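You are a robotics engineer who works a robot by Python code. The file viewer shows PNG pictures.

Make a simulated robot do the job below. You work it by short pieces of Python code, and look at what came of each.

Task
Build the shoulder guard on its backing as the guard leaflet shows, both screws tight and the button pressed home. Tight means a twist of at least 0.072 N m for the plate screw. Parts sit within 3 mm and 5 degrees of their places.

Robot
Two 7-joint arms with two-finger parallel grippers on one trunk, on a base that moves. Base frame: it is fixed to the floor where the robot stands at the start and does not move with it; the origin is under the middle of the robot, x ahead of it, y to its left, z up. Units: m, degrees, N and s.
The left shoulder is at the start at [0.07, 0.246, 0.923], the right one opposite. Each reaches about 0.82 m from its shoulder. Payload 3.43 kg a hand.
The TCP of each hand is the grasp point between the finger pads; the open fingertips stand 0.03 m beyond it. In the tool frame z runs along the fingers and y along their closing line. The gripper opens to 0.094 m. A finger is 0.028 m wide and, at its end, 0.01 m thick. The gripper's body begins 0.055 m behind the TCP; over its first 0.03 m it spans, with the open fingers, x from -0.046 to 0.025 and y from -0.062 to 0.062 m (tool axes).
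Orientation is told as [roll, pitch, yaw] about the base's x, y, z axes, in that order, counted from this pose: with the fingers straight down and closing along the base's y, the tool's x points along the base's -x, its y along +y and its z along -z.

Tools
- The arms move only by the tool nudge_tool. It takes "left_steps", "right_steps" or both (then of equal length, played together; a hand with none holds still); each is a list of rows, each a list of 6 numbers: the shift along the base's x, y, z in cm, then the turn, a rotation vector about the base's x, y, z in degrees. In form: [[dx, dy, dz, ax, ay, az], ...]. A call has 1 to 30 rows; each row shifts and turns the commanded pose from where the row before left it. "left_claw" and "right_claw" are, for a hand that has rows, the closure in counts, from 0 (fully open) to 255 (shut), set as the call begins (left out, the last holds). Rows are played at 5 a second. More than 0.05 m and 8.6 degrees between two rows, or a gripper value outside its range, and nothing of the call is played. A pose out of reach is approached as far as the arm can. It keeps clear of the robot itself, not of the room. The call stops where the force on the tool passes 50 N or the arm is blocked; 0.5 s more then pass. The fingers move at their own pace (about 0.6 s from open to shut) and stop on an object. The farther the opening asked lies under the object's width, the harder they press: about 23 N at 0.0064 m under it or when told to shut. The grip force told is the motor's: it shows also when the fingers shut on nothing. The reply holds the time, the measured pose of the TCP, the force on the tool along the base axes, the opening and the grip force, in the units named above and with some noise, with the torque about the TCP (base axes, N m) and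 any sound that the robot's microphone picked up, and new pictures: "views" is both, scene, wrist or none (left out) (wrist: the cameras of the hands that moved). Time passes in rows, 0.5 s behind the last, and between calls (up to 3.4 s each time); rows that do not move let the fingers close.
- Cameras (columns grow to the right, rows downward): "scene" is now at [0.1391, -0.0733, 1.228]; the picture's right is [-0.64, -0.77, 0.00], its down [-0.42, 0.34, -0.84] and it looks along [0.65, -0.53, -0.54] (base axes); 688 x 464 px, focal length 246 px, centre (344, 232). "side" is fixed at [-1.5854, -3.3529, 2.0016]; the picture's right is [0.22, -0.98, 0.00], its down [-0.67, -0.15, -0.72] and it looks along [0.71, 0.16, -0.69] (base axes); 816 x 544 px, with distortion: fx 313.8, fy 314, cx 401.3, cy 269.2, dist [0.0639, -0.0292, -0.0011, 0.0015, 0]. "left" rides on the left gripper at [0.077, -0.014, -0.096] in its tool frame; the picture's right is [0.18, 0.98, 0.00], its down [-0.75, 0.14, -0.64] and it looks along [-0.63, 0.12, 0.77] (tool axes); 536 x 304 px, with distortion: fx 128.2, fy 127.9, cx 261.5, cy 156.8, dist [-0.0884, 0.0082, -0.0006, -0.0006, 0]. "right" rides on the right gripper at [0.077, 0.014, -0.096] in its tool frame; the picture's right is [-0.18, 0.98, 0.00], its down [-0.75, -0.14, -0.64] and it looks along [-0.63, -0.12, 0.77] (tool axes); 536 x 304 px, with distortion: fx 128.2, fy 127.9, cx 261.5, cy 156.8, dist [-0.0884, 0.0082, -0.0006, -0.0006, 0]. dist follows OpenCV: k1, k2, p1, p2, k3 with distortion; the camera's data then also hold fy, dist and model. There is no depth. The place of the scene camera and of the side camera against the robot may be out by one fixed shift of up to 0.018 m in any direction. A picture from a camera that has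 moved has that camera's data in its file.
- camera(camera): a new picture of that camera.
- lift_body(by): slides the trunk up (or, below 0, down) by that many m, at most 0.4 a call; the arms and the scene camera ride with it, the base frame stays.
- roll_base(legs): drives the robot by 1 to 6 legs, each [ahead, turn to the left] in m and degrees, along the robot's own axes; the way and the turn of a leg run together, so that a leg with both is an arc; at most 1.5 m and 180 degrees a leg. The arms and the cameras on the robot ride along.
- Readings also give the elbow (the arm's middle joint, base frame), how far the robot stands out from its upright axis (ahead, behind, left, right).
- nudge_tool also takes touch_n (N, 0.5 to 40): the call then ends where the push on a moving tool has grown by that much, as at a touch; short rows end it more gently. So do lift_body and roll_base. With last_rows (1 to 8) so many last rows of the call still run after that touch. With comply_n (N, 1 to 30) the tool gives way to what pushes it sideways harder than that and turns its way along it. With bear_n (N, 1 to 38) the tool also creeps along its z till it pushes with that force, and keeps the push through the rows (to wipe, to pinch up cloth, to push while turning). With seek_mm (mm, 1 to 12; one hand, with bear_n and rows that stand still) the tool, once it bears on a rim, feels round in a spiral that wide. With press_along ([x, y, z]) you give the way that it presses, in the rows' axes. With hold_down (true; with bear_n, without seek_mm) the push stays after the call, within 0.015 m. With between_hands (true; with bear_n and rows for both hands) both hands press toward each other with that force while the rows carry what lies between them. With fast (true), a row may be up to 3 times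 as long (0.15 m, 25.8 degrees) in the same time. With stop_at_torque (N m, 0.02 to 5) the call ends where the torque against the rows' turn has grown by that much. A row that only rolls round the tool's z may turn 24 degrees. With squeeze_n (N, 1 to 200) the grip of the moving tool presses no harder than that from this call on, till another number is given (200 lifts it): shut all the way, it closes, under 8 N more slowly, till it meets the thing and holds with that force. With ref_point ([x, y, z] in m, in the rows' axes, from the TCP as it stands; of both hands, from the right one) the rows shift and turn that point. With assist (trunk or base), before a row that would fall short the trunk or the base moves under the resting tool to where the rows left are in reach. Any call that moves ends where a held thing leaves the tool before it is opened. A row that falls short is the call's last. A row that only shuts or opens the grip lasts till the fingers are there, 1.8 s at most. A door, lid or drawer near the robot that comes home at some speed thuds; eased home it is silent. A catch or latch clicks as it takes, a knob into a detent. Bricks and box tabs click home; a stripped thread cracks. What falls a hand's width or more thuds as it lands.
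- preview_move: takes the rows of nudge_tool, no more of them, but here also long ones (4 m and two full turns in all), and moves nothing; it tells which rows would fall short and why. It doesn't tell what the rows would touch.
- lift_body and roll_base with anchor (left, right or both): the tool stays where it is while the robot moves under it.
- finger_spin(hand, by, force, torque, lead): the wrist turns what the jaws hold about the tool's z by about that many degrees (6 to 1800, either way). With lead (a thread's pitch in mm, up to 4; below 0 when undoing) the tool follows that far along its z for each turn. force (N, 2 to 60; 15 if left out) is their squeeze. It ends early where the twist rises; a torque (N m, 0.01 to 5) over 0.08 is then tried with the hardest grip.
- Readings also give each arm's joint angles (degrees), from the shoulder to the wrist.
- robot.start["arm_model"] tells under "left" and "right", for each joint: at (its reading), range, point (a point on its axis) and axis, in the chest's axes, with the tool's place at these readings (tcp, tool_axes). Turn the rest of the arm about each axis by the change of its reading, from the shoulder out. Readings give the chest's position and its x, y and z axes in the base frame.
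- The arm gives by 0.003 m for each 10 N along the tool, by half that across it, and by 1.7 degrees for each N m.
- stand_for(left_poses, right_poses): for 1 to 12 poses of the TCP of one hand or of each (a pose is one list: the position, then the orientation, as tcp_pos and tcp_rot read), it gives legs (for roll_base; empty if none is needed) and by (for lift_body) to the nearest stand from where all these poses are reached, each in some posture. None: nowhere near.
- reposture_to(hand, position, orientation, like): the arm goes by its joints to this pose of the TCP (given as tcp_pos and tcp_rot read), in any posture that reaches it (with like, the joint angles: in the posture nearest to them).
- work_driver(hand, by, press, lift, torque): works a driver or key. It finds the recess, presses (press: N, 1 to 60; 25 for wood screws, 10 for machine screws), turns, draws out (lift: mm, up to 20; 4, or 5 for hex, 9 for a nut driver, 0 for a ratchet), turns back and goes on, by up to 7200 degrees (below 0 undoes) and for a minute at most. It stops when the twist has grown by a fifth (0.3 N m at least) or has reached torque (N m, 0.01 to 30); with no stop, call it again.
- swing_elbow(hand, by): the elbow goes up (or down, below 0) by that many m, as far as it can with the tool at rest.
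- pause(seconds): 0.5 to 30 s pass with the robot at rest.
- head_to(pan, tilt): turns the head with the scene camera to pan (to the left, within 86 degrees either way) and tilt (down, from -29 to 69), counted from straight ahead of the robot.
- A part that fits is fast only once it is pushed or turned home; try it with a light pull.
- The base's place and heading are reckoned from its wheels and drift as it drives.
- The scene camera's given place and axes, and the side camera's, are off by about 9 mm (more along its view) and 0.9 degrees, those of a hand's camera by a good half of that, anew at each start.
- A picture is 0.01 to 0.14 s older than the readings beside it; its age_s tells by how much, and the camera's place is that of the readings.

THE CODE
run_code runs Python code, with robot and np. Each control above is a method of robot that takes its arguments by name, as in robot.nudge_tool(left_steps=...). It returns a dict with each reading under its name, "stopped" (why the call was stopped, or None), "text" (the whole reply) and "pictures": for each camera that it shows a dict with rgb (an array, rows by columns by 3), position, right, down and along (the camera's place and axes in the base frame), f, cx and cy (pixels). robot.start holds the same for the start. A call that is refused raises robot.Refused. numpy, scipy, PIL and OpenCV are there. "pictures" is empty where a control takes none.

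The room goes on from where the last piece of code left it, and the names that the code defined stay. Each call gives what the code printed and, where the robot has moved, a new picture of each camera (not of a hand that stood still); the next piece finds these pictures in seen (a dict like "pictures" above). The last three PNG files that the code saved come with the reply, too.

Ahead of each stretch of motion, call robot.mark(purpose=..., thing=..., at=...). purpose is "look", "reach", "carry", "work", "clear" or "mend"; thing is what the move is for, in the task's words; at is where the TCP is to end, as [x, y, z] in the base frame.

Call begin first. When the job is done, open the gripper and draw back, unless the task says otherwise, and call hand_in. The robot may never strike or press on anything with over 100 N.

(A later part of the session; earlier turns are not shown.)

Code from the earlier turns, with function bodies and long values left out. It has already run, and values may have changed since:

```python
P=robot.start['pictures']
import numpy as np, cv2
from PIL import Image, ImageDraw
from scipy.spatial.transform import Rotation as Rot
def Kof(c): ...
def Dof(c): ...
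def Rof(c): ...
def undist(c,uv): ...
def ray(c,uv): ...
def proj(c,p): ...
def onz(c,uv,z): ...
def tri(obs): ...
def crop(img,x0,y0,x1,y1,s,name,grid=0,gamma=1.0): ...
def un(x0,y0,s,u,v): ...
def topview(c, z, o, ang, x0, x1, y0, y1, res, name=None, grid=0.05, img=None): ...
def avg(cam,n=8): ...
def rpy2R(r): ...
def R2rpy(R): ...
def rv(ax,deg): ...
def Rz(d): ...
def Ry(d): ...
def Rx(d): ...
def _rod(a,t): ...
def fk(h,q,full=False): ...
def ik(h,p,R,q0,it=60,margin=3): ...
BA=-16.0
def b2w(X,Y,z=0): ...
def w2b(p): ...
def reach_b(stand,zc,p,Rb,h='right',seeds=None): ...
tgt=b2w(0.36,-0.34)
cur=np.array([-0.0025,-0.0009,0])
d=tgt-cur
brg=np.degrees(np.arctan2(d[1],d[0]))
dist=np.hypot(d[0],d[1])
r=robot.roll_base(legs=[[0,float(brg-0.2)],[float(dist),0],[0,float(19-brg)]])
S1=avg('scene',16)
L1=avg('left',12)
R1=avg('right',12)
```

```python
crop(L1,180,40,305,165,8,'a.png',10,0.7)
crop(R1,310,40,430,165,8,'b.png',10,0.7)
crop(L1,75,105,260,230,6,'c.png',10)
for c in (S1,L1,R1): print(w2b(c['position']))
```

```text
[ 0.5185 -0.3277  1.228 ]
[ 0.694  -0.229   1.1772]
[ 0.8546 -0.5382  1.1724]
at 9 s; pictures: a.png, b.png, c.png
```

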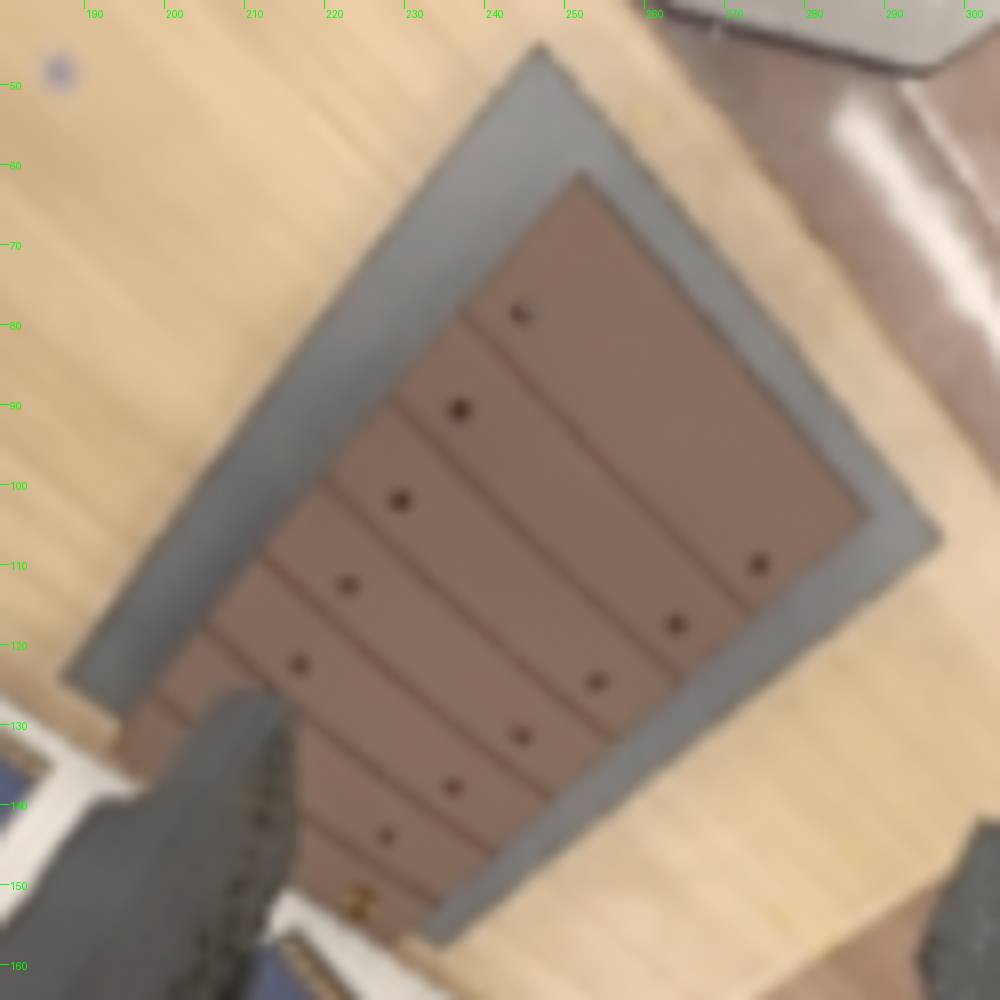

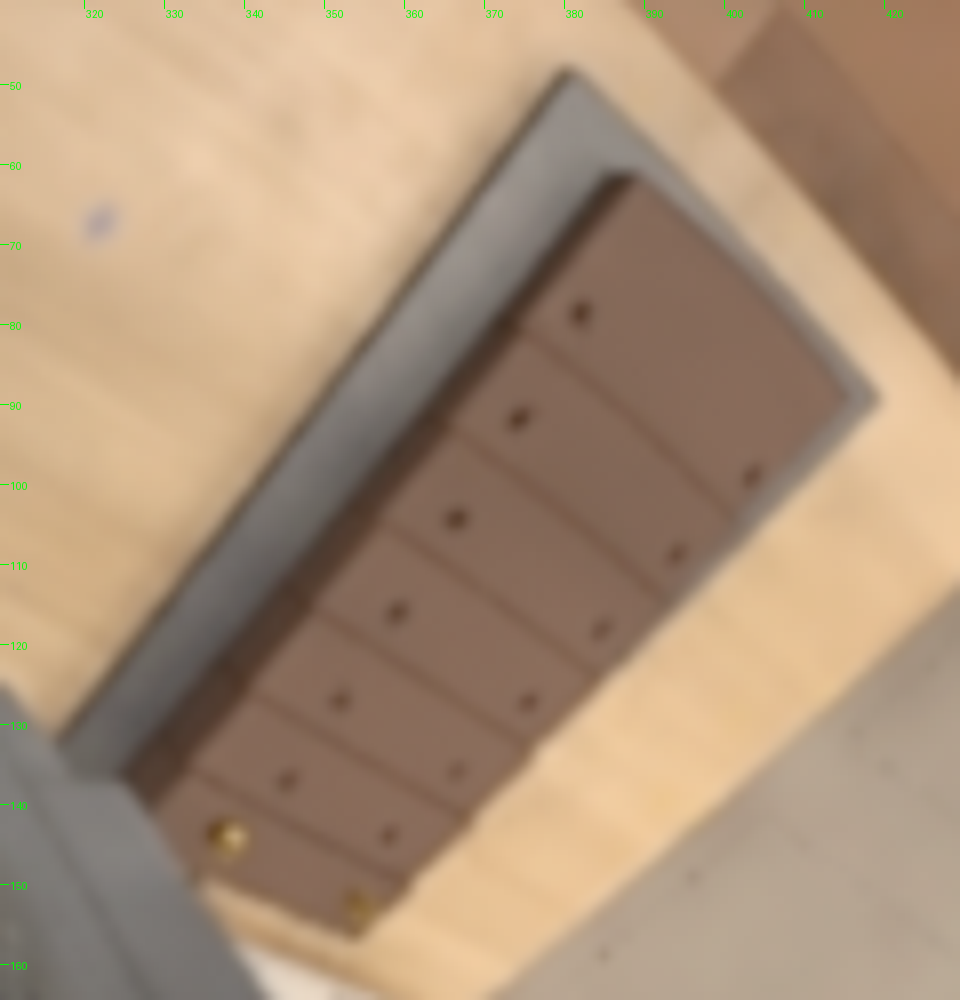

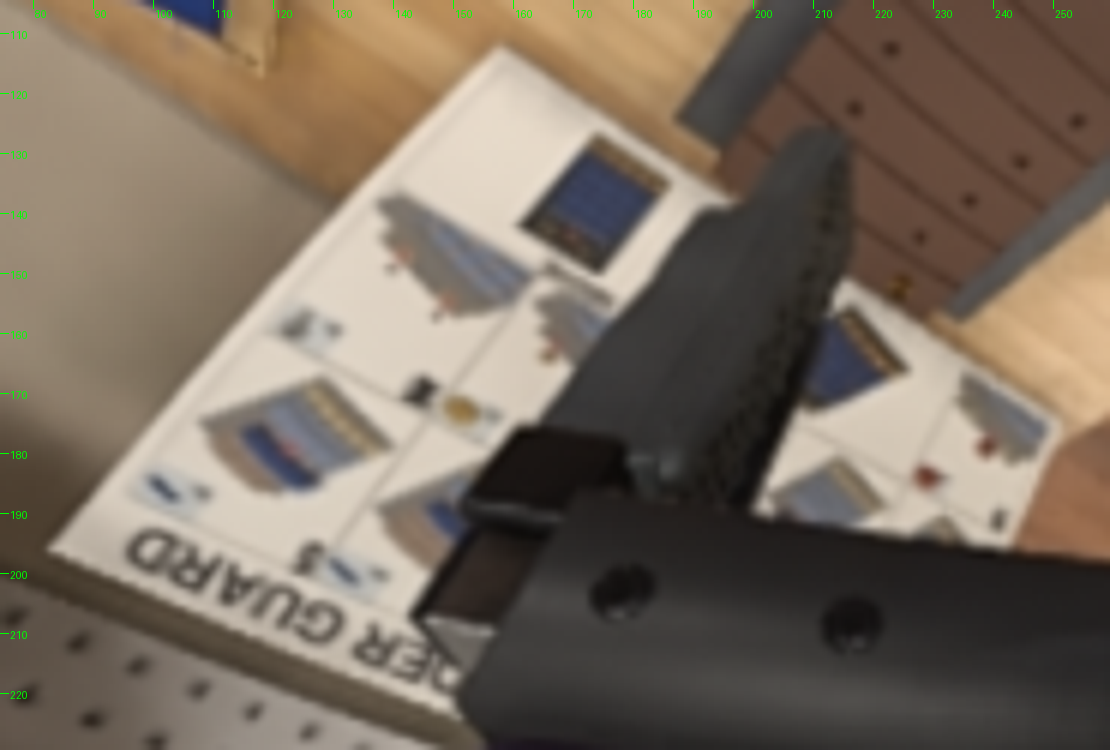

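```python
lib4='''
def toB(c):
    c=dict(c)
    if c.get('B'): return c
    Q=Rz(-BA)
    for k in ('position','right','down','along'): c[k]=Q@np.array(c[k],float)
    c['B']=True
    return c
CAL={'scene':np.zeros(6),'left':np.zeros(6),'right':np.zeros(6),'side':np.zeros(6)}
def corr(c,x=None,dx=None):
    # mount error in the camera's own axes (m, rad); dx: extra pose error in bench axes
    if x is None: x=CAL[c['cam']]
    R=Rof(c); o=dict(c)
    pos=c['position']+R.T@x[:3]; Rn=(R.T@Rot.from_rotvec(x[3:]).as_matrix())
    if dx is not None:
        pos=pos+dx[:3]; Rn=Rot.from_rotvec(dx[3:]).as_matrix()@Rn
    o['position']=pos; o['right'],o['down'],o['along']=Rn.T
    return o
V={}; OBS={}; PT={}
def snap(name,cam,n=10):
    c=toB(avg(cam,n)); c['cam']=cam; V[name]=c; return c
def C(name): return corr(V[name],None,VDX.get(name))
VDX={}
def gray(c): return c.get('rgbf',c['rgb'].astype(float))@np.array([.4,.4,.2])
def blob(c,uv,rad=3.0,sign=-1,img=None,it=4):
    g=gray(c) if img is None else img; uv=np.array(uv,float)
    for i in range(it):
        r=int(np.ceil(rad*1.5))+1; x0,y0=int(round(uv[0])),int(round(uv[1]))
        ys,xs=np.mgrid[max(0,y0-r):min(g.shape[0],y0+r+1),max(0,x0-r):min(g.shape[1],x0+r+1)]; a=g[ys,xs]; d=np.hypot(xs-uv[0],ys-uv[1])
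        bg=np.median(a[(d>rad)&(d<rad*1.5+.5)]); w=np.clip(sign*(a-bg),0,None)*np.clip(rad+.5-d,0,1)
        w=np.clip(w-0.2*w.max(),0,None)
        if w.sum()<=0: return uv
        uv=np.array([(w*xs).sum(),(w*ys).sum()])/w.sum()
    return uv
def add(v,name,uv,sig=0.3): OBS[(v,name)]=(np.array(uv,float),sig)
'''
open('lib4.py','w').write(lib4); exec(lib4)
for n,c,cam in (('S1',S1,'scene'),('L1',L1,'left'),('R1',R1,'right')):
    V[n]=toB(c); V[n]['cam']=cam
hs={'S1':([160,255,6],[(300,727),(727,693),(362,589),(726,563),(416,468),(725,446),(464,362),(724,345),(506,268),(723,254),(546,184),(722,173)]),
'L1':([180,40,8],[(759,565),(519,313),(676,624),(459,409),(597,682),(401,501),(521,736),(348,585),(453,787),(300,664),(387,835),None]),
'R1':([310,40,8],[(752,475),(581,313),(676,553),(518,418),(601,629),(456,518),(528,702),(397,612),(457,770),(341,700),(389,834),(288,780)])}
for v,((x0,y0,s),L) in hs.items():
    for i,uv in enumerate(L):
        if uv is None: continue
        add(v,'h%d%s'%(i//2+1,'LR'[i%2]),blob(V[v],un(x0,y0,s,*uv),3.0 if v=='S1' else 2.3),0.2)
for i in range(12):
    n='h%d%s'%(i//2+1,'LR'[i%2]); print(n,*tri([(V[v],OBS[v,n][0]) for v in V if (v,n) in OBS]))
print([robot.camera(camera='right')['pictures']['right']['position'] for i in range(4)])
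```

```text
h1L [ 0.7602 -0.1154  0.804 ] [array([-5.4, -2.2]), array([-0.9, -2.2]), array([-1.1, -0.5])]
h1R [ 0.7579 -0.2317  0.8039] [array([-6.4, -2.2]), array([-1.3, -3. ]), array([-1.6, -0.9])]
h2L [ 0.7963 -0.1225  0.8098] [array([-5.1, -1.8]), array([-1. , -2.2]), array([-1. , -0.4])]
h2R [ 0.7937 -0.228   0.8098] [array([-6. , -1.6]), array([-1.7, -2.6]), array([-1.4, -0.8])]
h3L [ 0.8321 -0.1297  0.8152] [array([-4.6, -1.5]), array([-1.1, -2.1]), array([-0.9, -0.2])]
h3R [ 0.8301 -0.2248  0.815 ] [array([-5.4, -1.1]), array([-1.8, -2.3]), array([-1.2, -0.7])]
h4L [ 0.868  -0.1365  0.8204] [array([-4.2, -1.2]), array([-1.2, -1.9]), array([-0.7, -0.2])]
h4R [ 0.866  -0.221   0.8199] [array([-5. , -0.7]), array([-2., -2.]), array([-1. , -0.5])]
h5L [ 0.9035 -0.1428  0.825 ] [array([-4.1, -0.8]), array([-1.4, -1.7]), array([-0.6, -0.2])]
h5R [ 0.9019 -0.2173  0.825 ] [array([-4.8, -0.5]), array([-2.1, -1.9]), array([-0.8, -0.4])]
h6L [ 0.9383 -0.15    0.8305] [array([-4. , -0.5]), array([-1.6, -1.6]), array([-0.5, -0.1])]
h6R [ 0.9324 -0.223   0.8375] [array([-1.1, -1.4]), array([-0.5, -1.2])]
[array([ 0.6731, -0.7529,  1.1724]), array([ 0.6731, -0.7529,  1.1724]), array([ 0.6731, -0.7529,  1.1724]), array([ 0.6731, -0.7529,  1.1724])]
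at 9 s; pictures: none, as the robot has not moved
```

```python
lib5='''
from scipy.sparse import lil_matrix
def bundle(views=None,verbose=True,free_pose={},priors={},cams=('scene','left','right'),pose_sig=(0.0003,0.0012)):
    global CAL,PT,VDX
    obs=[(v,n,uv,s) for (v,n),(uv,s) in OBS.items() if (views is None or v in views)]
    cnt={}
    for v,n,uv,s in obs: cnt[n]=cnt.get(n,0)+1
    obs=[o for o in obs if cnt[o[1]]>1 or o[1] in priors]
    names=sorted({o[1] for o in obs}); vs=sorted({o[0] for o in obs})
    ni={n:i for i,n in enumerate(names)}; vi={v:i for i,v in enumerate(vs)}; ci={c:i for i,c in enumerate(cams)}
    X0=[]
    for n in names:
        if n in PT: X0.append(PT[n])
        elif cnt[n]>1: X0.append(tri([(C(v),uv) for v,m,uv,s in obs if m==n])[0])
        else: X0.append(priors[n][0])
    x0=np.r_[np.concatenate([CAL[c] for c in cams]),np.concatenate([VDX.get(v,np.zeros(6)) for v in vs]),np.concatenate(X0)]
    a=6*len(cams); b=a+6*len(vs)
    byv={v:[o for o in obs if o[0]==v] for v in vs}
    arr={v:(np.array([ni[o[1]] for o in byv[v]]),np.array([o[2] for o in byv[v]]),np.array([o[3] for o in byv[v]])) for v in vs}
    pri=[n for n in priors if n in ni]
    def f(x):
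        Xs=x[b:].reshape(-1,3); r=[]
        for v in vs:
            k=ci[V[v]['cam']]; c=corr(V[v],x[6*k:6*k+6],x[a+6*vi[v]:a+6*vi[v]+6]); idx,uv,s=arr[v]
            e=((proj(c,Xs[idx])-uv)/s[:,None]).ravel(); r.append(np.sign(e)*np.sqrt(2*2.25*(np.sqrt(1+e*e/2.25)-1)))
        for c in cams:
            k=ci[c]; sg=np.array([.009,.009,.011,.016,.016,.016]) if c=='scene' else np.array([.004,.004,.006,.009,.009,.009])
            r.append(x[6*k:6*k+6]/sg)
        for v in vs:
            sg=free_pose.get(v,pose_sig); sg=np.repeat(sg,3) if len(sg)==2 else np.array(sg)
            r.append(x[a+6*vi[v]:a+6*vi[v]+6]/sg)
        for n in pri: r.append((Xs[ni[n]]-priors[n][0])/priors[n][1])
        return np.concatenate(r)
    m=len(f(x0)); Sp=lil_matrix((m,len(x0)),dtype=int); row=0
    for v in vs:
        k=ci[V[v]['cam']]
        for j in arr[v][0]:
            Sp[row:row+2,6*k:6*k+6]=1; Sp[row:row+2,a+6*vi[v]:a+6*vi[v]+6]=1; Sp[row:row+2,b+3*j:b+3*j+3]=1; row+=2
    for j in range(b): Sp[row,j]=1; row+=1
    for n in pri:
        for j in range(3): Sp[row,b+3*ni[n]+j]=1; row+=1
    from scipy.optimize._numdiff import approx_derivative,group_columns
    Sp=Sp.tocsr(); grp=group_columns(Sp); x=x0.copy(); lam=1e-6
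    for it in range(25):
        r=f(x); J=approx_derivative(f,x,method='2-point',abs_step=1e-7,f0=r,sparsity=(Sp,grp)); H=(J.T@J).toarray(); g=J.T@r
        while True:
            dx=-np.linalg.solve(H+lam*np.diag(np.diag(H)),g)
            if (f(x+dx)**2).sum()<=(r**2).sum() or lam>1e3: break
            lam*=10
        x=x+dx; lam=max(lam/10,1e-10)
        if np.abs(dx).max()<2e-6: break
    cov=np.linalg.inv(H); sd=np.sqrt(np.diag(cov))
    for c in cams: CAL[c]=x[6*ci[c]:6*ci[c]+6].copy()
    for v in vs: VDX[v]=x[a+6*vi[v]:a+6*vi[v]+6].copy()
    global PSD
    PSD={}
    for n in names: PT[n]=x[b+3*ni[n]:b+3*ni[n]+3].copy(); PSD[n]=sd[b+3*ni[n]:b+3*ni[n]+3]
    if verbose:
        for c in cams:
            k=ci[c]; print(c,'mm',np.round(CAL[c][:3]*1e3,2),'deg',np.round(np.degrees(CAL[c][3:]),2),'sd',np.round(sd[6*k:6*k+3]*1e3,2),np.round(np.degrees(sd[6*k+3:6*k+6]),2))
        for v in vs:
            idx,uv,s=arr[v]; e=proj(C(v),np.array([PT[names[j]] for j in idx]))-uv
            bad=[(names[j],list(np.round(ee,1))) for j,ee,ss in zip(idx,e,s) if np.abs(ee).max()>3*ss]
            print(v,len(idx),'rms %.2f'%np.sqrt((e**2).mean()),'dx',np.round(VDX[v][:3]*1e3,2),np.round(np.degrees(VDX[v][3:]),2),bad if bad else '')
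def show(pref=''):
    for n in sorted(PT):
        if n.startswith(pref): print(n,np.round(PT[n],4),np.round(PSD.get(n,np.zeros(3))*1e3,1))
def overlay(v,pts,x0,y0,x1,y1,s,name,gamma=1.0,lines=None,grid=10):
    c=C(v) if isinstance(v,str) else v; im=crop(c,x0,y0,x1,y1,s,None,grid,gamma); d=ImageDraw.Draw(im)
    for p in pts:
        u=(proj(c,p) if len(p)==3 else np.array(p)); u=(u-[x0,y0]+.5)*s; d.ellipse([u[0]-2,u[1]-2,u[0]+2,u[1]+2],outline=(0,255,255))
    for L in (lines or []):
        u=(proj(c,np.array(L))-[x0,y0]+.5)*s; d.line([tuple(a) for a in u],fill=(0,255,0))
    if name: im.save(name)
    return im
'''
open('lib5.py','w').write(lib5); exec(lib5)
def redimg(c):
    a=c['rgbf']; return a[...,0]-a[...,2]
# lacing marks: slot, k=1..4 from the left
mS={6:[(158,147),(240,130),(320,121),(397,120)],5:[(218,239),(308,220),(396,209),(480,207)],3:[(384,481),(492,459),(596,442),(694,435)],2:[(497,650),(617,621),(734,601),(838,591)],1:[(642,864),(777,829),(908,805),None]}
mR={6:[(757,835),(683,817),(606,799),(533,776)],5:[(780,719),(699,699),(615,675),(534,649)],3:[(852,407),(752,374),(647,340),(549,308)],2:[(906,197),(793,156),(678,116),(567,84)]}
for v,M,(x0,y0,s) in (('S1',mS,(380,215,6)),('R1',mR,(105,0,6))):
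    for sl,L in M.items():
        for k,uv in enumerate(L):
            if uv: add(v,'m%d%d'%(sl,k+1),un(x0,y0,s,*uv),0.4)
for nm,us,ur,ul in (('st1',un(380,215,6,70,353),un(105,0,6,948,686),None),('st3',un(380,215,6,20,395),un(105,0,6,1008,667),None),('st2',[368,343],un(310,40,8,100,222),un(180,40,8,60,72))):
    add('S1',nm,blob(V['S1'],us,4 if nm!='st3' else 2.5,img=redimg(V['S1'])),0.3); add('R1',nm,blob(V['R1'],ur,3.5 if nm!='st3' else 2.5,img=redimg(V['R1'])),0.3)
    if ul: add('L1',nm,blob(V['L1'],ul,3.5,img=redimg(V['L1'])),0.3)
bundle(); show()
crop(L1,0,0,150,125,7,'a.png',10)
```

```text
scene mm [-10.84  -0.04  17.47] deg [-0.73 -0.85  0.79] sd [3.93 4.42 5.09] [0.43 0.37 0.36]
left mm [ 1.41 -1.4  -1.79] deg [ 0.12  0.05 -0.39] sd [3.66 3.22 4.15] [0.4  0.42 0.35]
right mm [-1.67  0.41 -3.71] deg [-0.02 -0.21  0.22] sd [3.92 3.17 4.19] [0.4  0.38 0.34]
L1 12 rms 0.10 dx [-0.01 -0.   -0.  ] [-0.   -0.    0.01] 
R1 31 rms 0.06 dx [-0.   -0.01  0.01] [-0.   -0.   -0.01] 
S1 31 rms 0.05 dx [ 0.01  0.01 -0.01] [0.01 0.   0.  ] 
h1L [ 0.7601 -0.1115  0.8064] [4.1 6.2 8.4]
h1R [ 0.7575 -0.2263  0.8056] [3.9 4.6 8. ]
h2L [ 0.7963 -0.1176  0.8106] [4.2 6.  8.2]
h2R [ 0.7935 -0.2223  0.8101] [4.  4.6 7.9]
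h3L [ 0.8323 -0.1237  0.8144] [4.4 6.  8.1]
h3R [ 0.8301 -0.2185  0.814 ] [4.2 4.7 7.9]
h4L [ 0.8688 -0.1296  0.8181] [4.6 5.9 8. ]
h4R [ 0.8667 -0.2142  0.8176] [4.5 4.8 7.8]
h5L [ 0.9051 -0.1353  0.8214] [5.  5.8 8. ]
h5R [ 0.9033 -0.2101  0.8213] [4.8 4.8 7.8]
h6L [ 0.9407 -0.1418  0.8257] [5.3 5.7 7.9]
h6R [ 0.9395 -0.2061  0.8251] [5.2 4.9 7.7]
m21 [ 0.8163 -0.5705  0.7992] [4.2 4.8 7.9]
m22 [ 0.8202 -0.6126  0.8029] [4.3 5.3 7.8]
m23 [ 0.8233 -0.6549  0.8032] [4.4 5.9 7.9]
m24 [ 0.827  -0.6967  0.7978] [4.5 6.5 8. ]
m31 [ 0.8905 -0.5655  0.7984] [4.8 4.9 8. ]
m32 [ 0.8937 -0.6074  0.8017] [4.9 5.4 8. ]
m33 [ 0.8972 -0.6499  0.8019] [5.  5.9 8.1]
m34 [ 0.8999 -0.6914  0.7979] [5.1 6.6 8.2]
m51 [ 1.0384 -0.5545  0.7958] [7.  5.1 8.6]
m52 [ 1.0403 -0.596   0.8015] [7.1 5.5 8.6]
m53 [ 1.0433 -0.6385  0.8017] [7.2 6.2 8.7]
m54 [ 1.0473 -0.6815  0.796 ] [7.5 6.9 9. ]
m61 [ 1.111  -0.5486  0.797 ] [8.4 5.2 9. ]
m62 [ 1.1118 -0.5898  0.8029] [8.6 5.7 9. ]
m63 [ 1.1181 -0.6333  0.8006] [9.  6.4 9.3]
m64 [ 1.1227 -0.6762  0.7946] [9.3 7.2 9.7]
st1 [ 0.9964 -0.477   0.7726] [6.1 4.3 8.6]
st2 [ 0.8103 -0.3824  0.7746] [4.1 3.8 8.4]
st3 [ 0.9739 -0.4518  0.7732] [5.8 4.1 8.5]
at 9 s; pictures: a.png
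```

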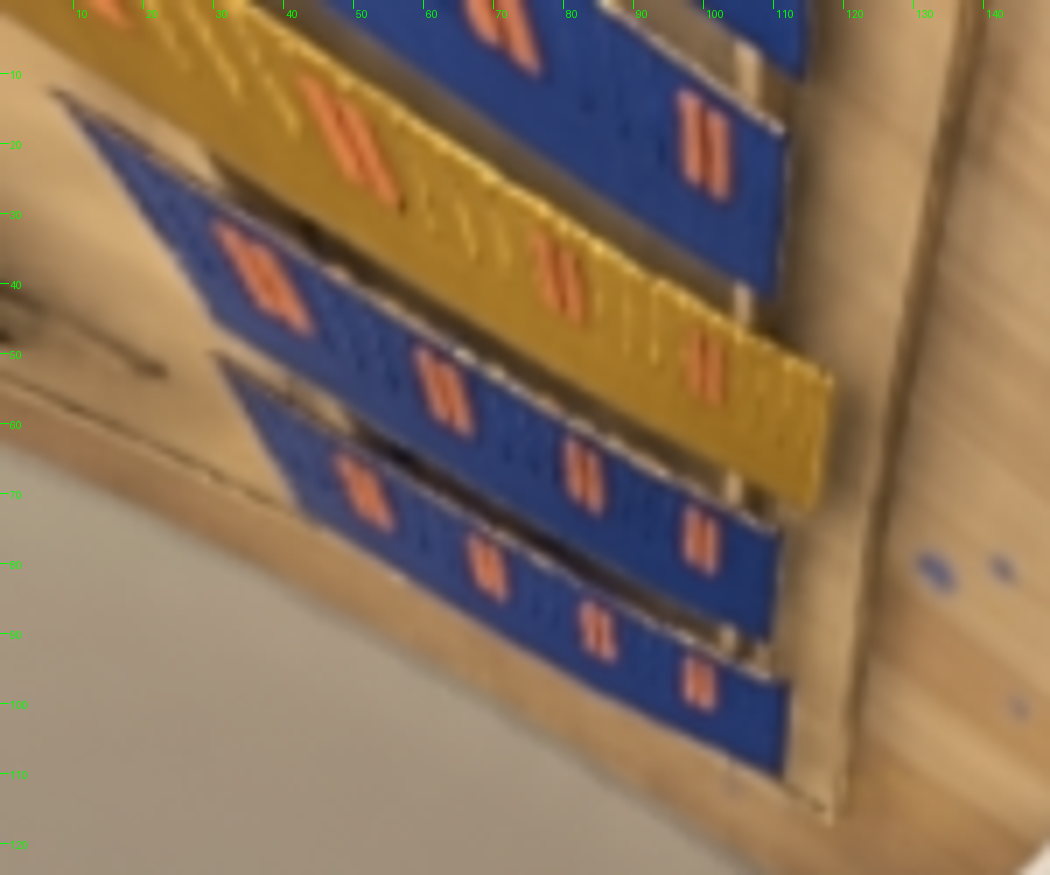

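```python
mL={6:[(699,683),(597,630),(488,566),(365,491)],5:[(701,539),(584,476),(443,390),(264,277)],3:[(705,144),None,None,None]}
for sl,L in mL.items():
    for k,uv in enumerate(L):
        if uv: add('L1','m%d%d'%(sl,k+1),un(0,0,7,*uv),0.4)
for k,(a,b,c_) in enumerate(zip([(705,367),(560,278),(352,142),None],[(292,347),(390,330),(488,317),(575,310)],[(815,577),(721,555),(629,525),(539,495)])):
    if a: add('L1','m4%d'%(k+1),un(0,0,7,*a),0.5)
    add('S1','m4%d'%(k+1),un(380,215,6,*b),0.5); add('R1','m4%d'%(k+1),un(105,0,6,*c_),0.5)
bundle(); show('m4'); show('st')
lib6='''
from scipy.spatial.transform import Slerp
ST={}; LOG=[]
def upd(r):
    for k,v in r.items():
        if k not in ('pictures',): ST[k]=v
    LOG.append({k:v for k,v in r.items() if k!='pictures'})
    return r
def meas(h):
    return Rz(-BA)@np.array(ST[h+'_tcp_pos']), Rz(-BA)@rpy2R(ST[h+'_tcp_rot'])
def RB(yaw,tilt=None): 
    R=rpy2R([0,0,yaw]); return R if tilt is None else Rot.from_rotvec(np.radians(tilt)).as_matrix()@R
def path(p0,R0_,wps,n=None,step=0.035,ang=7.0,rot_span=(0,1),smooth=True,R1=None):
    # smooth path through waypoints (bench frame); the turn runs over rot_span of it
    P_=np.array([p0]+[np.array(w,float) for w in wps])
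    if smooth and len(P_)>2:
        Q=[P_[0]]
        for i in range(1,len(P_)-1):
            a,b,c=P_[i-1],P_[i],P_[i+1]; r=min(0.05,0.45*np.linalg.norm(b-a),0.45*np.linalg.norm(c-b))
            u=b+(a-b)/np.linalg.norm(a-b)*r; w=b+(c-b)/np.linalg.norm(c-b)*r
            for t in np.linspace(0,1,9): Q.append((1-t)**2*u+2*t*(1-t)*b+t*t*w)
        Q.append(P_[-1]); P_=np.array(Q)
    s=np.r_[0,np.cumsum(np.linalg.norm(np.diff(P_,axis=0),axis=1))]
    rvv=Rot.from_matrix((R0_ if R1 is None else R1)@R0_.T).as_rotvec(); A=np.degrees(np.linalg.norm(rvv))
    if n is None: n=max(1,int(np.ceil(1.25*max(s[-1]/step,A/ang/(rot_span[1]-rot_span[0])))))
    t=np.linspace(0,1,n+1)
    if n>=4:
        v=np.minimum(1,np.minimum((np.arange(n)+1)/max(2,min(3,n/4)),(n-np.arange(n))/max(2,min(3,n/4)))); t=np.r_[0,np.cumsum(v)]/v.sum()
    ps=np.stack([np.interp(t*s[-1],s,P_[:,k]) for k in range(3)],1) if s[-1]>1e-9 else np.tile(P_[0],(n+1,1))
    tr=np.clip((t-rot_span[0])/(rot_span[1]-rot_span[0]),0,1)
    Rs=[Rot.from_rotvec(rvv*x).as_matrix()@R0_ for x in tr]
    return ps,Rs
def torows(ps,Rs):
    Q=Rz(BA); rows=[]
    for i in range(1,len(ps)):
        rows.append([float(x) for x in np.r_[100*Q@(ps[i]-ps[i-1]),np.degrees(Q@Rot.from_matrix(Rs[i]@Rs[i-1].T).as_rotvec())]])
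    return rows
def plan(h,wps,R1=None,**k):
    p,R=meas(h); return torows(*path(p,R,wps,R1=R1,**k))
def mark(purpose,thing,p): robot.mark(purpose=purpose,thing=thing,at=[float(x) for x in Rz(BA)@np.array(p,float)])
def brief(r,hands=('right',)):
    upd(r)
    for h in hands:
        p,R=meas(h); print(h,'p',np.round(p,4),'rpy',np.round(R2rpy(R),1),'F',np.round(Rz(-BA)@np.array(ST[h+'_wrist_force']),1),'T',np.round(Rz(-BA)@np.array(ST[h+'_ft_torque']),2),'open',ST[h+'_opening'],'grip',ST[h+'_grasp_force'],'q',ST[h+'_joint angles'])
    print('t',ST['clock'],'chest',ST['chest position'],'stopped:',r['stopped'])
    known=('clock','left_','right_','trunk travel','robot x','stands out','chest','head pan')
    ex=[l for l in r['text'].split('\\n') if not l.startswith(known)]
    if ex: print('\\n'.join(ex))
def claw(w): return int(round(255*(1-w/0.094)))
'''
open('lib6.py','w').write(lib6); exec(lib6)
upd(r) if 'clock' in r else None
print(r.keys())
```

```text
scene mm [-11.38  -1.    17.72] deg [-0.8  -0.78  0.81] sd [3.55 3.88 4.74] [0.39 0.35 0.35]
left mm [ 1.51 -1.62 -1.77] deg [ 0.07  0.04 -0.54] sd [3.61 3.14 4.14] [0.39 0.35 0.32]
right mm [-1.73  0.43 -3.69] deg [ 0.03 -0.21  0.33] sd [3.92 3.12 4.16] [0.39 0.35 0.33]
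L1 24 rms 0.11 dx [-0.01 -0.   -0.  ] [-0.   -0.    0.01] 
R1 35 rms 0.08 dx [ 0.   -0.01  0.01] [ 0.    0.   -0.01] 
S1 35 rms 0.09 dx [ 0.01  0.01 -0.01] [0.01 0.   0.  ] 
m41 [ 0.9618 -0.5584  0.8001] [5.5 4.8 7.9]
m42 [ 0.9667 -0.6018  0.8016] [5.7 5.3 8. ]
m43 [ 0.9694 -0.6442  0.8016] [5.8 5.9 8.1]
m44 [ 0.9724 -0.6855  0.7979] [6.  6.5 8.5]
st1 [ 0.9958 -0.477   0.7733] [5.9 4.3 8.3]
st2 [ 0.8104 -0.3822  0.7753] [4.1 3.7 7.8]
st3 [ 0.9734 -0.4518  0.7739] [5.6 4.1 8.2]
dict_keys(['stopped', 'text', 'clock', 'left_tcp_pos', 'left_tcp_rot', 'left_wrist_force', 'left_ft_torque', 'left_opening', 'left_grasp_force', 'left_joint angles', 'left_elbow', 'right_tcp_pos', 'right_tcp_rot', 'right_wrist_force', 'right_ft_torque', 'right_opening', 'right_grasp_force', 'right_joint angles', 'right_elbow', 'trunk travel left (down, up)', 'robot x, y, heading', 'stands out', 'chest position', 'chest axes', 'head pan, tilt', 'pictures'])
at 9 s; pictures: none, as the robot has not moved
```

```python
def chestT():
    c=np.array(ST['chest position']); A=np.array(ST['chest axes']).T
    return Rz(-BA)@c, Rz(-BA)@A
def ikB(h,p,R,q0=None,dz=0,margin=1):
    c,A=chestT(); c=c+[0,0,dz]
    return ik(h,A.T@(np.array(p)-c),A.T@R,ST[h+'_joint angles'] if q0 is None else q0,margin=margin)
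def follow(h,ps,Rs,dz=0,q0=None):
    q=np.array(ST[h+'_joint angles'] if q0 is None else q0); out=[]
    for p,R in zip(ps,Rs):
        q,e=ikB(h,p,R,q,dz); out.append((q,e))
    return out
def elbowB(h,q,dz=0):
    c,A=chestT(); return A@fk(h,q,True)[2][3]+c+[0,0,dz]
pl,Rl=meas('left'); pr,Rr=meas('right'); print(pl,pr)
for dz in (0,0.12):
  for tg,yw in (([0.70,0.04,0.92],34),([0.70,0.04,0.92],50),([0.62,0.02,0.95],34)):
    o=follow('left',*path(pl+[0,0,dz],Rl,[tg],R1=RB(yw)),dz=dz); print(dz,tg,yw,np.round(o[-1][0]),o[-1][1],elbowB('left',o[-1][0],dz))
for tg,yw in (([0.70,0.04,0.92],34),([0.70,0.04,0.92],50)):
    print(robot.preview_move(left_steps=plan('left',[tg],RB(yw)))['text'])
print(robot.preview_move(right_steps=plan('right',[[0.975,-0.622,0.93],[0.975,-0.622,0.83]],RB(94)))['text'])
print(robot.preview_move(right_steps=plan('right',[[0.975,-0.622,0.88],[0.745,-0.17,0.88],[0.745,-0.17,0.83]],RB(89)))['text'])
```

```text
[ 0.7494 -0.1756  1.082 ] [ 0.9267 -0.5068  1.0762]
0 [0.7, 0.04, 0.92] 34 [ 129.   34.   71.   92.   84.  114. -164.] 8.706228965662282e-07 [0.3779 0.1283 1.0756]
0 [0.7, 0.04, 0.92] 50 [ 129.   34.   71.   92.   84.  114. -148.] 7.645216942745053e-07 [0.3779 0.1285 1.0753]
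0 [0.62, 0.02, 0.95] 34 [ 137.   45.   73.  107.   85.  120. -161.] 1.0503986077392555e-06 [0.313  0.1423 1.0804]
0.12 [0.7, 0.04, 0.92] 34 [ 117.   37.   69.  101.   80.   99. -152.] 0.0001558621013498666 [0.3853 0.152  1.1452]
0.12 [0.7, 0.04, 0.92] 50 [ 117.   37.   69.  101.   80.   99. -136.] 0.00015499029287292814 [0.3853 0.1522 1.1446]
0.12 [0.62, 0.02, 0.95] 34 [ 124.   50.   70.  119.   80.  104. -148.] 3.619676653437361e-07 [0.3183 0.1669 1.1521]
every row is in reach
every row is in reach
every row is in reach
right hand would fall short: row 15, 16, 17, 18, 19, 20, 21, 22, 23, 24, 25 (row 15: the arm would meet the robot's body; short by 0.018 m and 1.0 degrees; another posture of the arm reaches the last pose; with assist the robot looks for a place from which the rows are in reach)
at 9 s; pictures: scene, side
```

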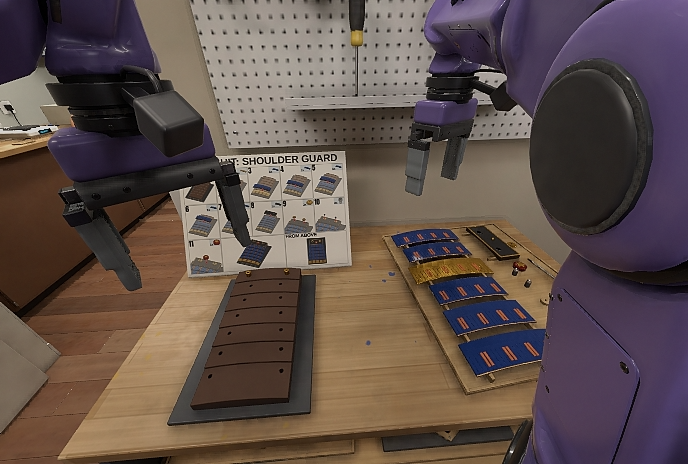

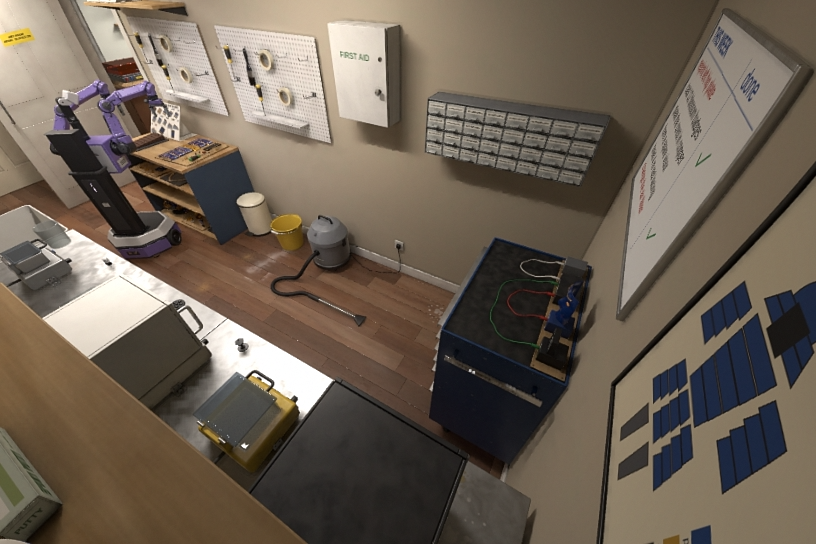

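```python
def mount(h):
    v={'left':'L1','right':'R1'}[h]; c=V[v]; p,R=(pl,Rl) if h=='left' else (pr,Rr)
    return R.T@(c['position']-p), R.T@Rof(c).T
print(mount('left'),mount('right'))
MT={}
for h,sg in (('left',-1),('right',1)):
    c=P[h]; R=rpy2R(robot.start[h+'_tcp_rot']); print(h,R.T@Rof(c).T,R.T@(c['position']-np.array(robot.start[h+'_tcp_pos'])))
    al=np.array([-0.6312,-sg*0.1185,0.7664]); ri=np.array([-sg*0.1845,0.9828,0]); al/=np.linalg.norm(al); ri-=al*(ri@al); ri/=np.linalg.norm(ri)
    MT[h]=(np.array([0.077,sg*0.014,-0.096]),np.c_[ri,np.cross(al,ri),al])
def simcam(h,p,R):
    c={k:V['R1'][k] for k in ('f','fy','cx','cy','dist')}; c['position']=np.array(p)+R@MT[h][0]; c['right'],c['down'],c['along']=(R@MT[h][1]).T; c['cam']=h; return corr(c)
tp=np.array([[0.76,-0.111,0.806],[0.757,-0.226,0.806],[0.87,-0.13,0.82],[0.94,-0.14,0.826],[0.98,-0.21,0.84],[0.76,-0.11,0.87],[0.76,-0.226,0.87]])
for tg,yw,tl in (([0.70,0.03,0.87],20,[0,0,0]),([0.72,0.02,0.85],15,[-15,0,0]),([0.74,0.02,0.84],15,[-20,-10,0]),([0.76,0.01,0.84],10,[-25,-15,0])):
    R=RB(yw,tl); c=simcam('left',tg,R); o=follow('left',*path(pl+[0,0,.12],Rl,[tg],R1=R),dz=.12)
    u=proj(c,tp); sc=[np.linalg.norm(proj(c,tp+d)-u,axis=1) for d in np.eye(3)*0.001]
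    print(tg,yw,tl,np.round(o[-1][0]),o[-1][1],c['position']); print(np.round(u.T)); print(np.round(sc,2))
```

```text
(array([ 0.0756, -0.0135, -0.0953]), array([[ 0.1835, -0.7547, -0.6299],
       [ 0.983 ,  0.14  ,  0.1187],
       [-0.0014, -0.641 ,  0.7675]])) (array([ 0.0774,  0.014 , -0.0962]), array([[-0.1861, -0.7538, -0.6302],
       [ 0.9825, -0.1424, -0.1197],
       [ 0.0005, -0.6415,  0.7671]]))
left [[ 0.1844 -0.7532 -0.6314]
 [ 0.9828  0.1401  0.12  ]
 [-0.0019 -0.6427  0.7661]] [ 0.0777 -0.0152 -0.0949]
right [[-0.1839 -0.7532 -0.6316]
 [ 0.9829 -0.1412 -0.1178]
 [-0.0005 -0.6425  0.7663]] [ 0.0763  0.0128 -0.0956]
[0.7, 0.03, 0.87] 20 [0, 0, 0] [ 112.   36.   67.  103.   78.   92. -160.] 0.0001378791754103784 [ 0.6296 -0.0094  0.9663]
[[ 150.   60.  133.  130.   95.  111. -227.]
 [ 115.   72.  165.  186.  189.  141.   35.]]
[[ 0.61  0.97  0.35  0.25  0.27  0.73 10.03]
 [ 0.78  1.22  0.61  0.52  0.51  1.04 13.02]
 [ 0.56  1.18  0.55  0.51  0.55  0.96 16.81]]
[0.72, 0.02, 0.85] 15 [-15, 0, 0] [ 105.   37.   70.   95.   90.   86. -171.] 0.0046559979536965855 [0.6464 0.0129 0.9516]
[[176. 117. 160. 155. 128. 133.  58.]
 [115.  79. 164. 184. 182. 132.  85.]]
[[0.6  0.66 0.35 0.26 0.26 0.75 1.05]
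 [0.66 0.53 0.51 0.44 0.4  0.84 0.87]
 [0.56 0.68 0.53 0.49 0.49 0.96 1.48]]
[0.74, 0.02, 0.84] 15 [-20, -10, 0] [  98.   41.   76.   96.   90.   76. -171.] 0.0012064619194644573 [0.6502 0.0194 0.9278]
[[182. 126. 170. 168. 144. 134.  67.]
 [ 96.  57. 146. 165. 161. 114.  64.]]
[[0.67 0.73 0.34 0.24 0.25 0.83 1.24]
 [0.68 0.5  0.5  0.42 0.37 0.82 0.79]
 [0.64 0.71 0.53 0.47 0.45 1.05 1.4 ]]
[0.76, 0.01, 0.84] 10 [-25, -15, 0] [  99.   42.   73.   96.   96.   65. -171.] 0.019515992211279077 [0.6608 0.0219 0.9161]
[[195. 141. 188. 187. 166. 146.  92.]
 [ 88.  53. 141. 159. 155. 108.  66.]]
[[0.73 0.75 0.35 0.24 0.24 0.89 1.01]
 [0.66 0.44 0.48 0.4  0.34 0.76 0.5 ]
 [0.66 0.68 0.52 0.44 0.41 1.05 0.99]]
at 9 s; pictures: none, as the robot has not moved
```

```python
mark('reach','the gold plate',[0.927,-0.507,1.076])
r=robot.lift_body(by=0.22,anchor='both'); brief(r,('left','right'))
snap('S2','scene'); snap('L2','left',4); snap('R2','right',4)
print(V['R2']['position'],V['R1']['position'],V['L2']['position'],V['L1']['position'],V['S2']['position'])
def pv(h,wps,R,**k):
    rows=plan(h,wps,R,**k); print(len(rows),robot.preview_move(**{h+'_steps':rows})['text'])
pv('right',[[0.975,-0.622,0.88],[0.745,-0.17,0.88],[0.745,-0.17,0.83]],RB(89),n=28)
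pv('right',[[0.76,-0.637,0.88],[0.76,-0.637,0.825]],RB(94))
pv('right',[[1.12,-0.61,0.88],[1.12,-0.61,0.825]],RB(94))
pv('right',[[1.06,-0.83,0.88],[1.06,-0.83,0.805]],RB(94))
pv('left',[[0.70,0.03,0.88]],RB(20,[-10,0,0]))
```

```text
left p [ 0.7502 -0.1743  1.0808] rpy [-0.1 -0.1 33.8] F [0.7 0.1 0.1] T [-0.03  0.02  0.01] open 0.0941 grip 0.1 q [118.7, 6.4, 81.6, 88.4, 85.9, 104.4, -133.7]
right p [ 0.926  -0.5078  1.0752] rpy [ 0.   0.  33.8] F [ 0.5 -1.  -0.3] T [0.01 0.02 0.01] open 0.0939 grip 0.0 q [159.3, -12.0, -45.0, 114.5, 46.2, -72.0, -34.8]
t 12.8 chest [0.2527, -0.4311, 1.1416] stopped: None
[ 0.8546 -0.5389  1.1712] [ 0.8546 -0.5382  1.1724] [ 0.6942 -0.2297  1.1766] [ 0.694  -0.229   1.1772] [ 0.5185 -0.3278  1.4472]
28 right hand would fall short: row 22, 23, 24, 25, 26 (row 22: the arm would meet the robot's body; short by 0.012 m and 1.0 degrees; the last pose is in reach with the trunk moved by -0.55 m; with assist the robot looks for a place from which the rows are in reach)
13 every row is in reach
13 every row is in reach
17 every row is in reach
11 every row is in reach
at 13 s; pictures: scene, side
```

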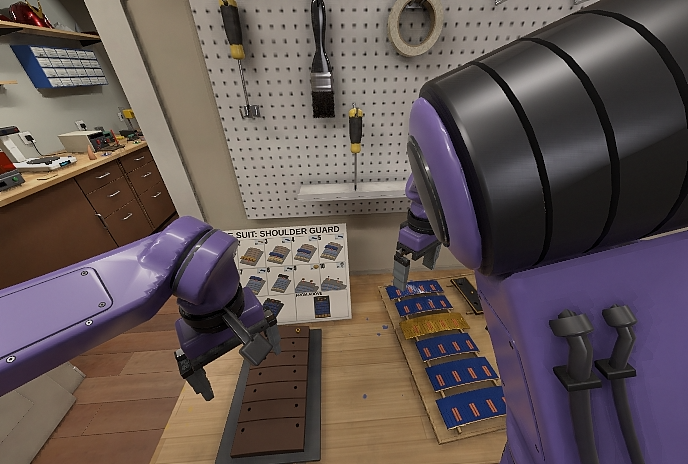

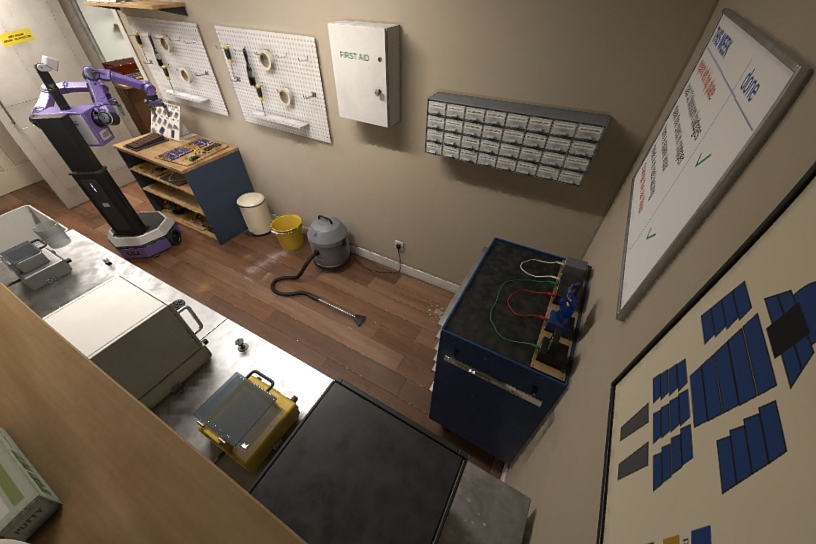

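```python
n=12
Lr=plan('left',[[0.70,0.03,0.88]],RB(20,[-10,0,0]),n=n)
Rr_=plan('right',[[0.972,-0.622,0.935]],RB(94),n=n)
print(robot.preview_move(left_steps=Lr,right_steps=Rr_)['text'])
mark('reach','the gold plate',[0.972,-0.622,0.935])
r=robot.nudge_tool(left_steps=Lr,right_steps=Rr_,right_claw=claw(0.063)); brief(r,('left','right'))
snap('S3','scene'); snap('L3','left'); snap('R3','right')
print(V['R3']['position'],V['L3']['position'])
crop(V['R3'],0,0,536,304,2.5,'a.png',20)
crop(V['L3'],0,0,268,304,4,'b.png',20)
```

```text
every row is in reach
left p [0.7    0.03   0.8798] rpy [-9.5  3.4 19.5] F [-0.4  0.2  0.3] T [ 0.   -0.01  0.03] open 0.0941 grip 0.1 q [98.7, 38.8, 67.5, 98.7, 81.3, 80.8, -162.4]
right p [ 0.9723 -0.6229  0.9365] rpy [ 0.1  0.1 94. ] F [-0.  -0.9  0.5] T [-0.01  0.03  0.01] open 0.0632 grip 0.1 q [151.5, 22.2, -44.7, 104.5, 21.0, -47.4, -102.9]
t 15.7 chest [0.2527, -0.4311, 1.1419] stopped: None
left joints allow a turn about the tool's z of: [10.0, -340.0]
right joints allow a turn about the tool's z of: [300.0, -100.0]
[ 0.9632 -0.6991  1.0311] [0.6329 0.009  0.9817]
at 16 s; pictures: scene, right, left, side, a.png, b.png
```

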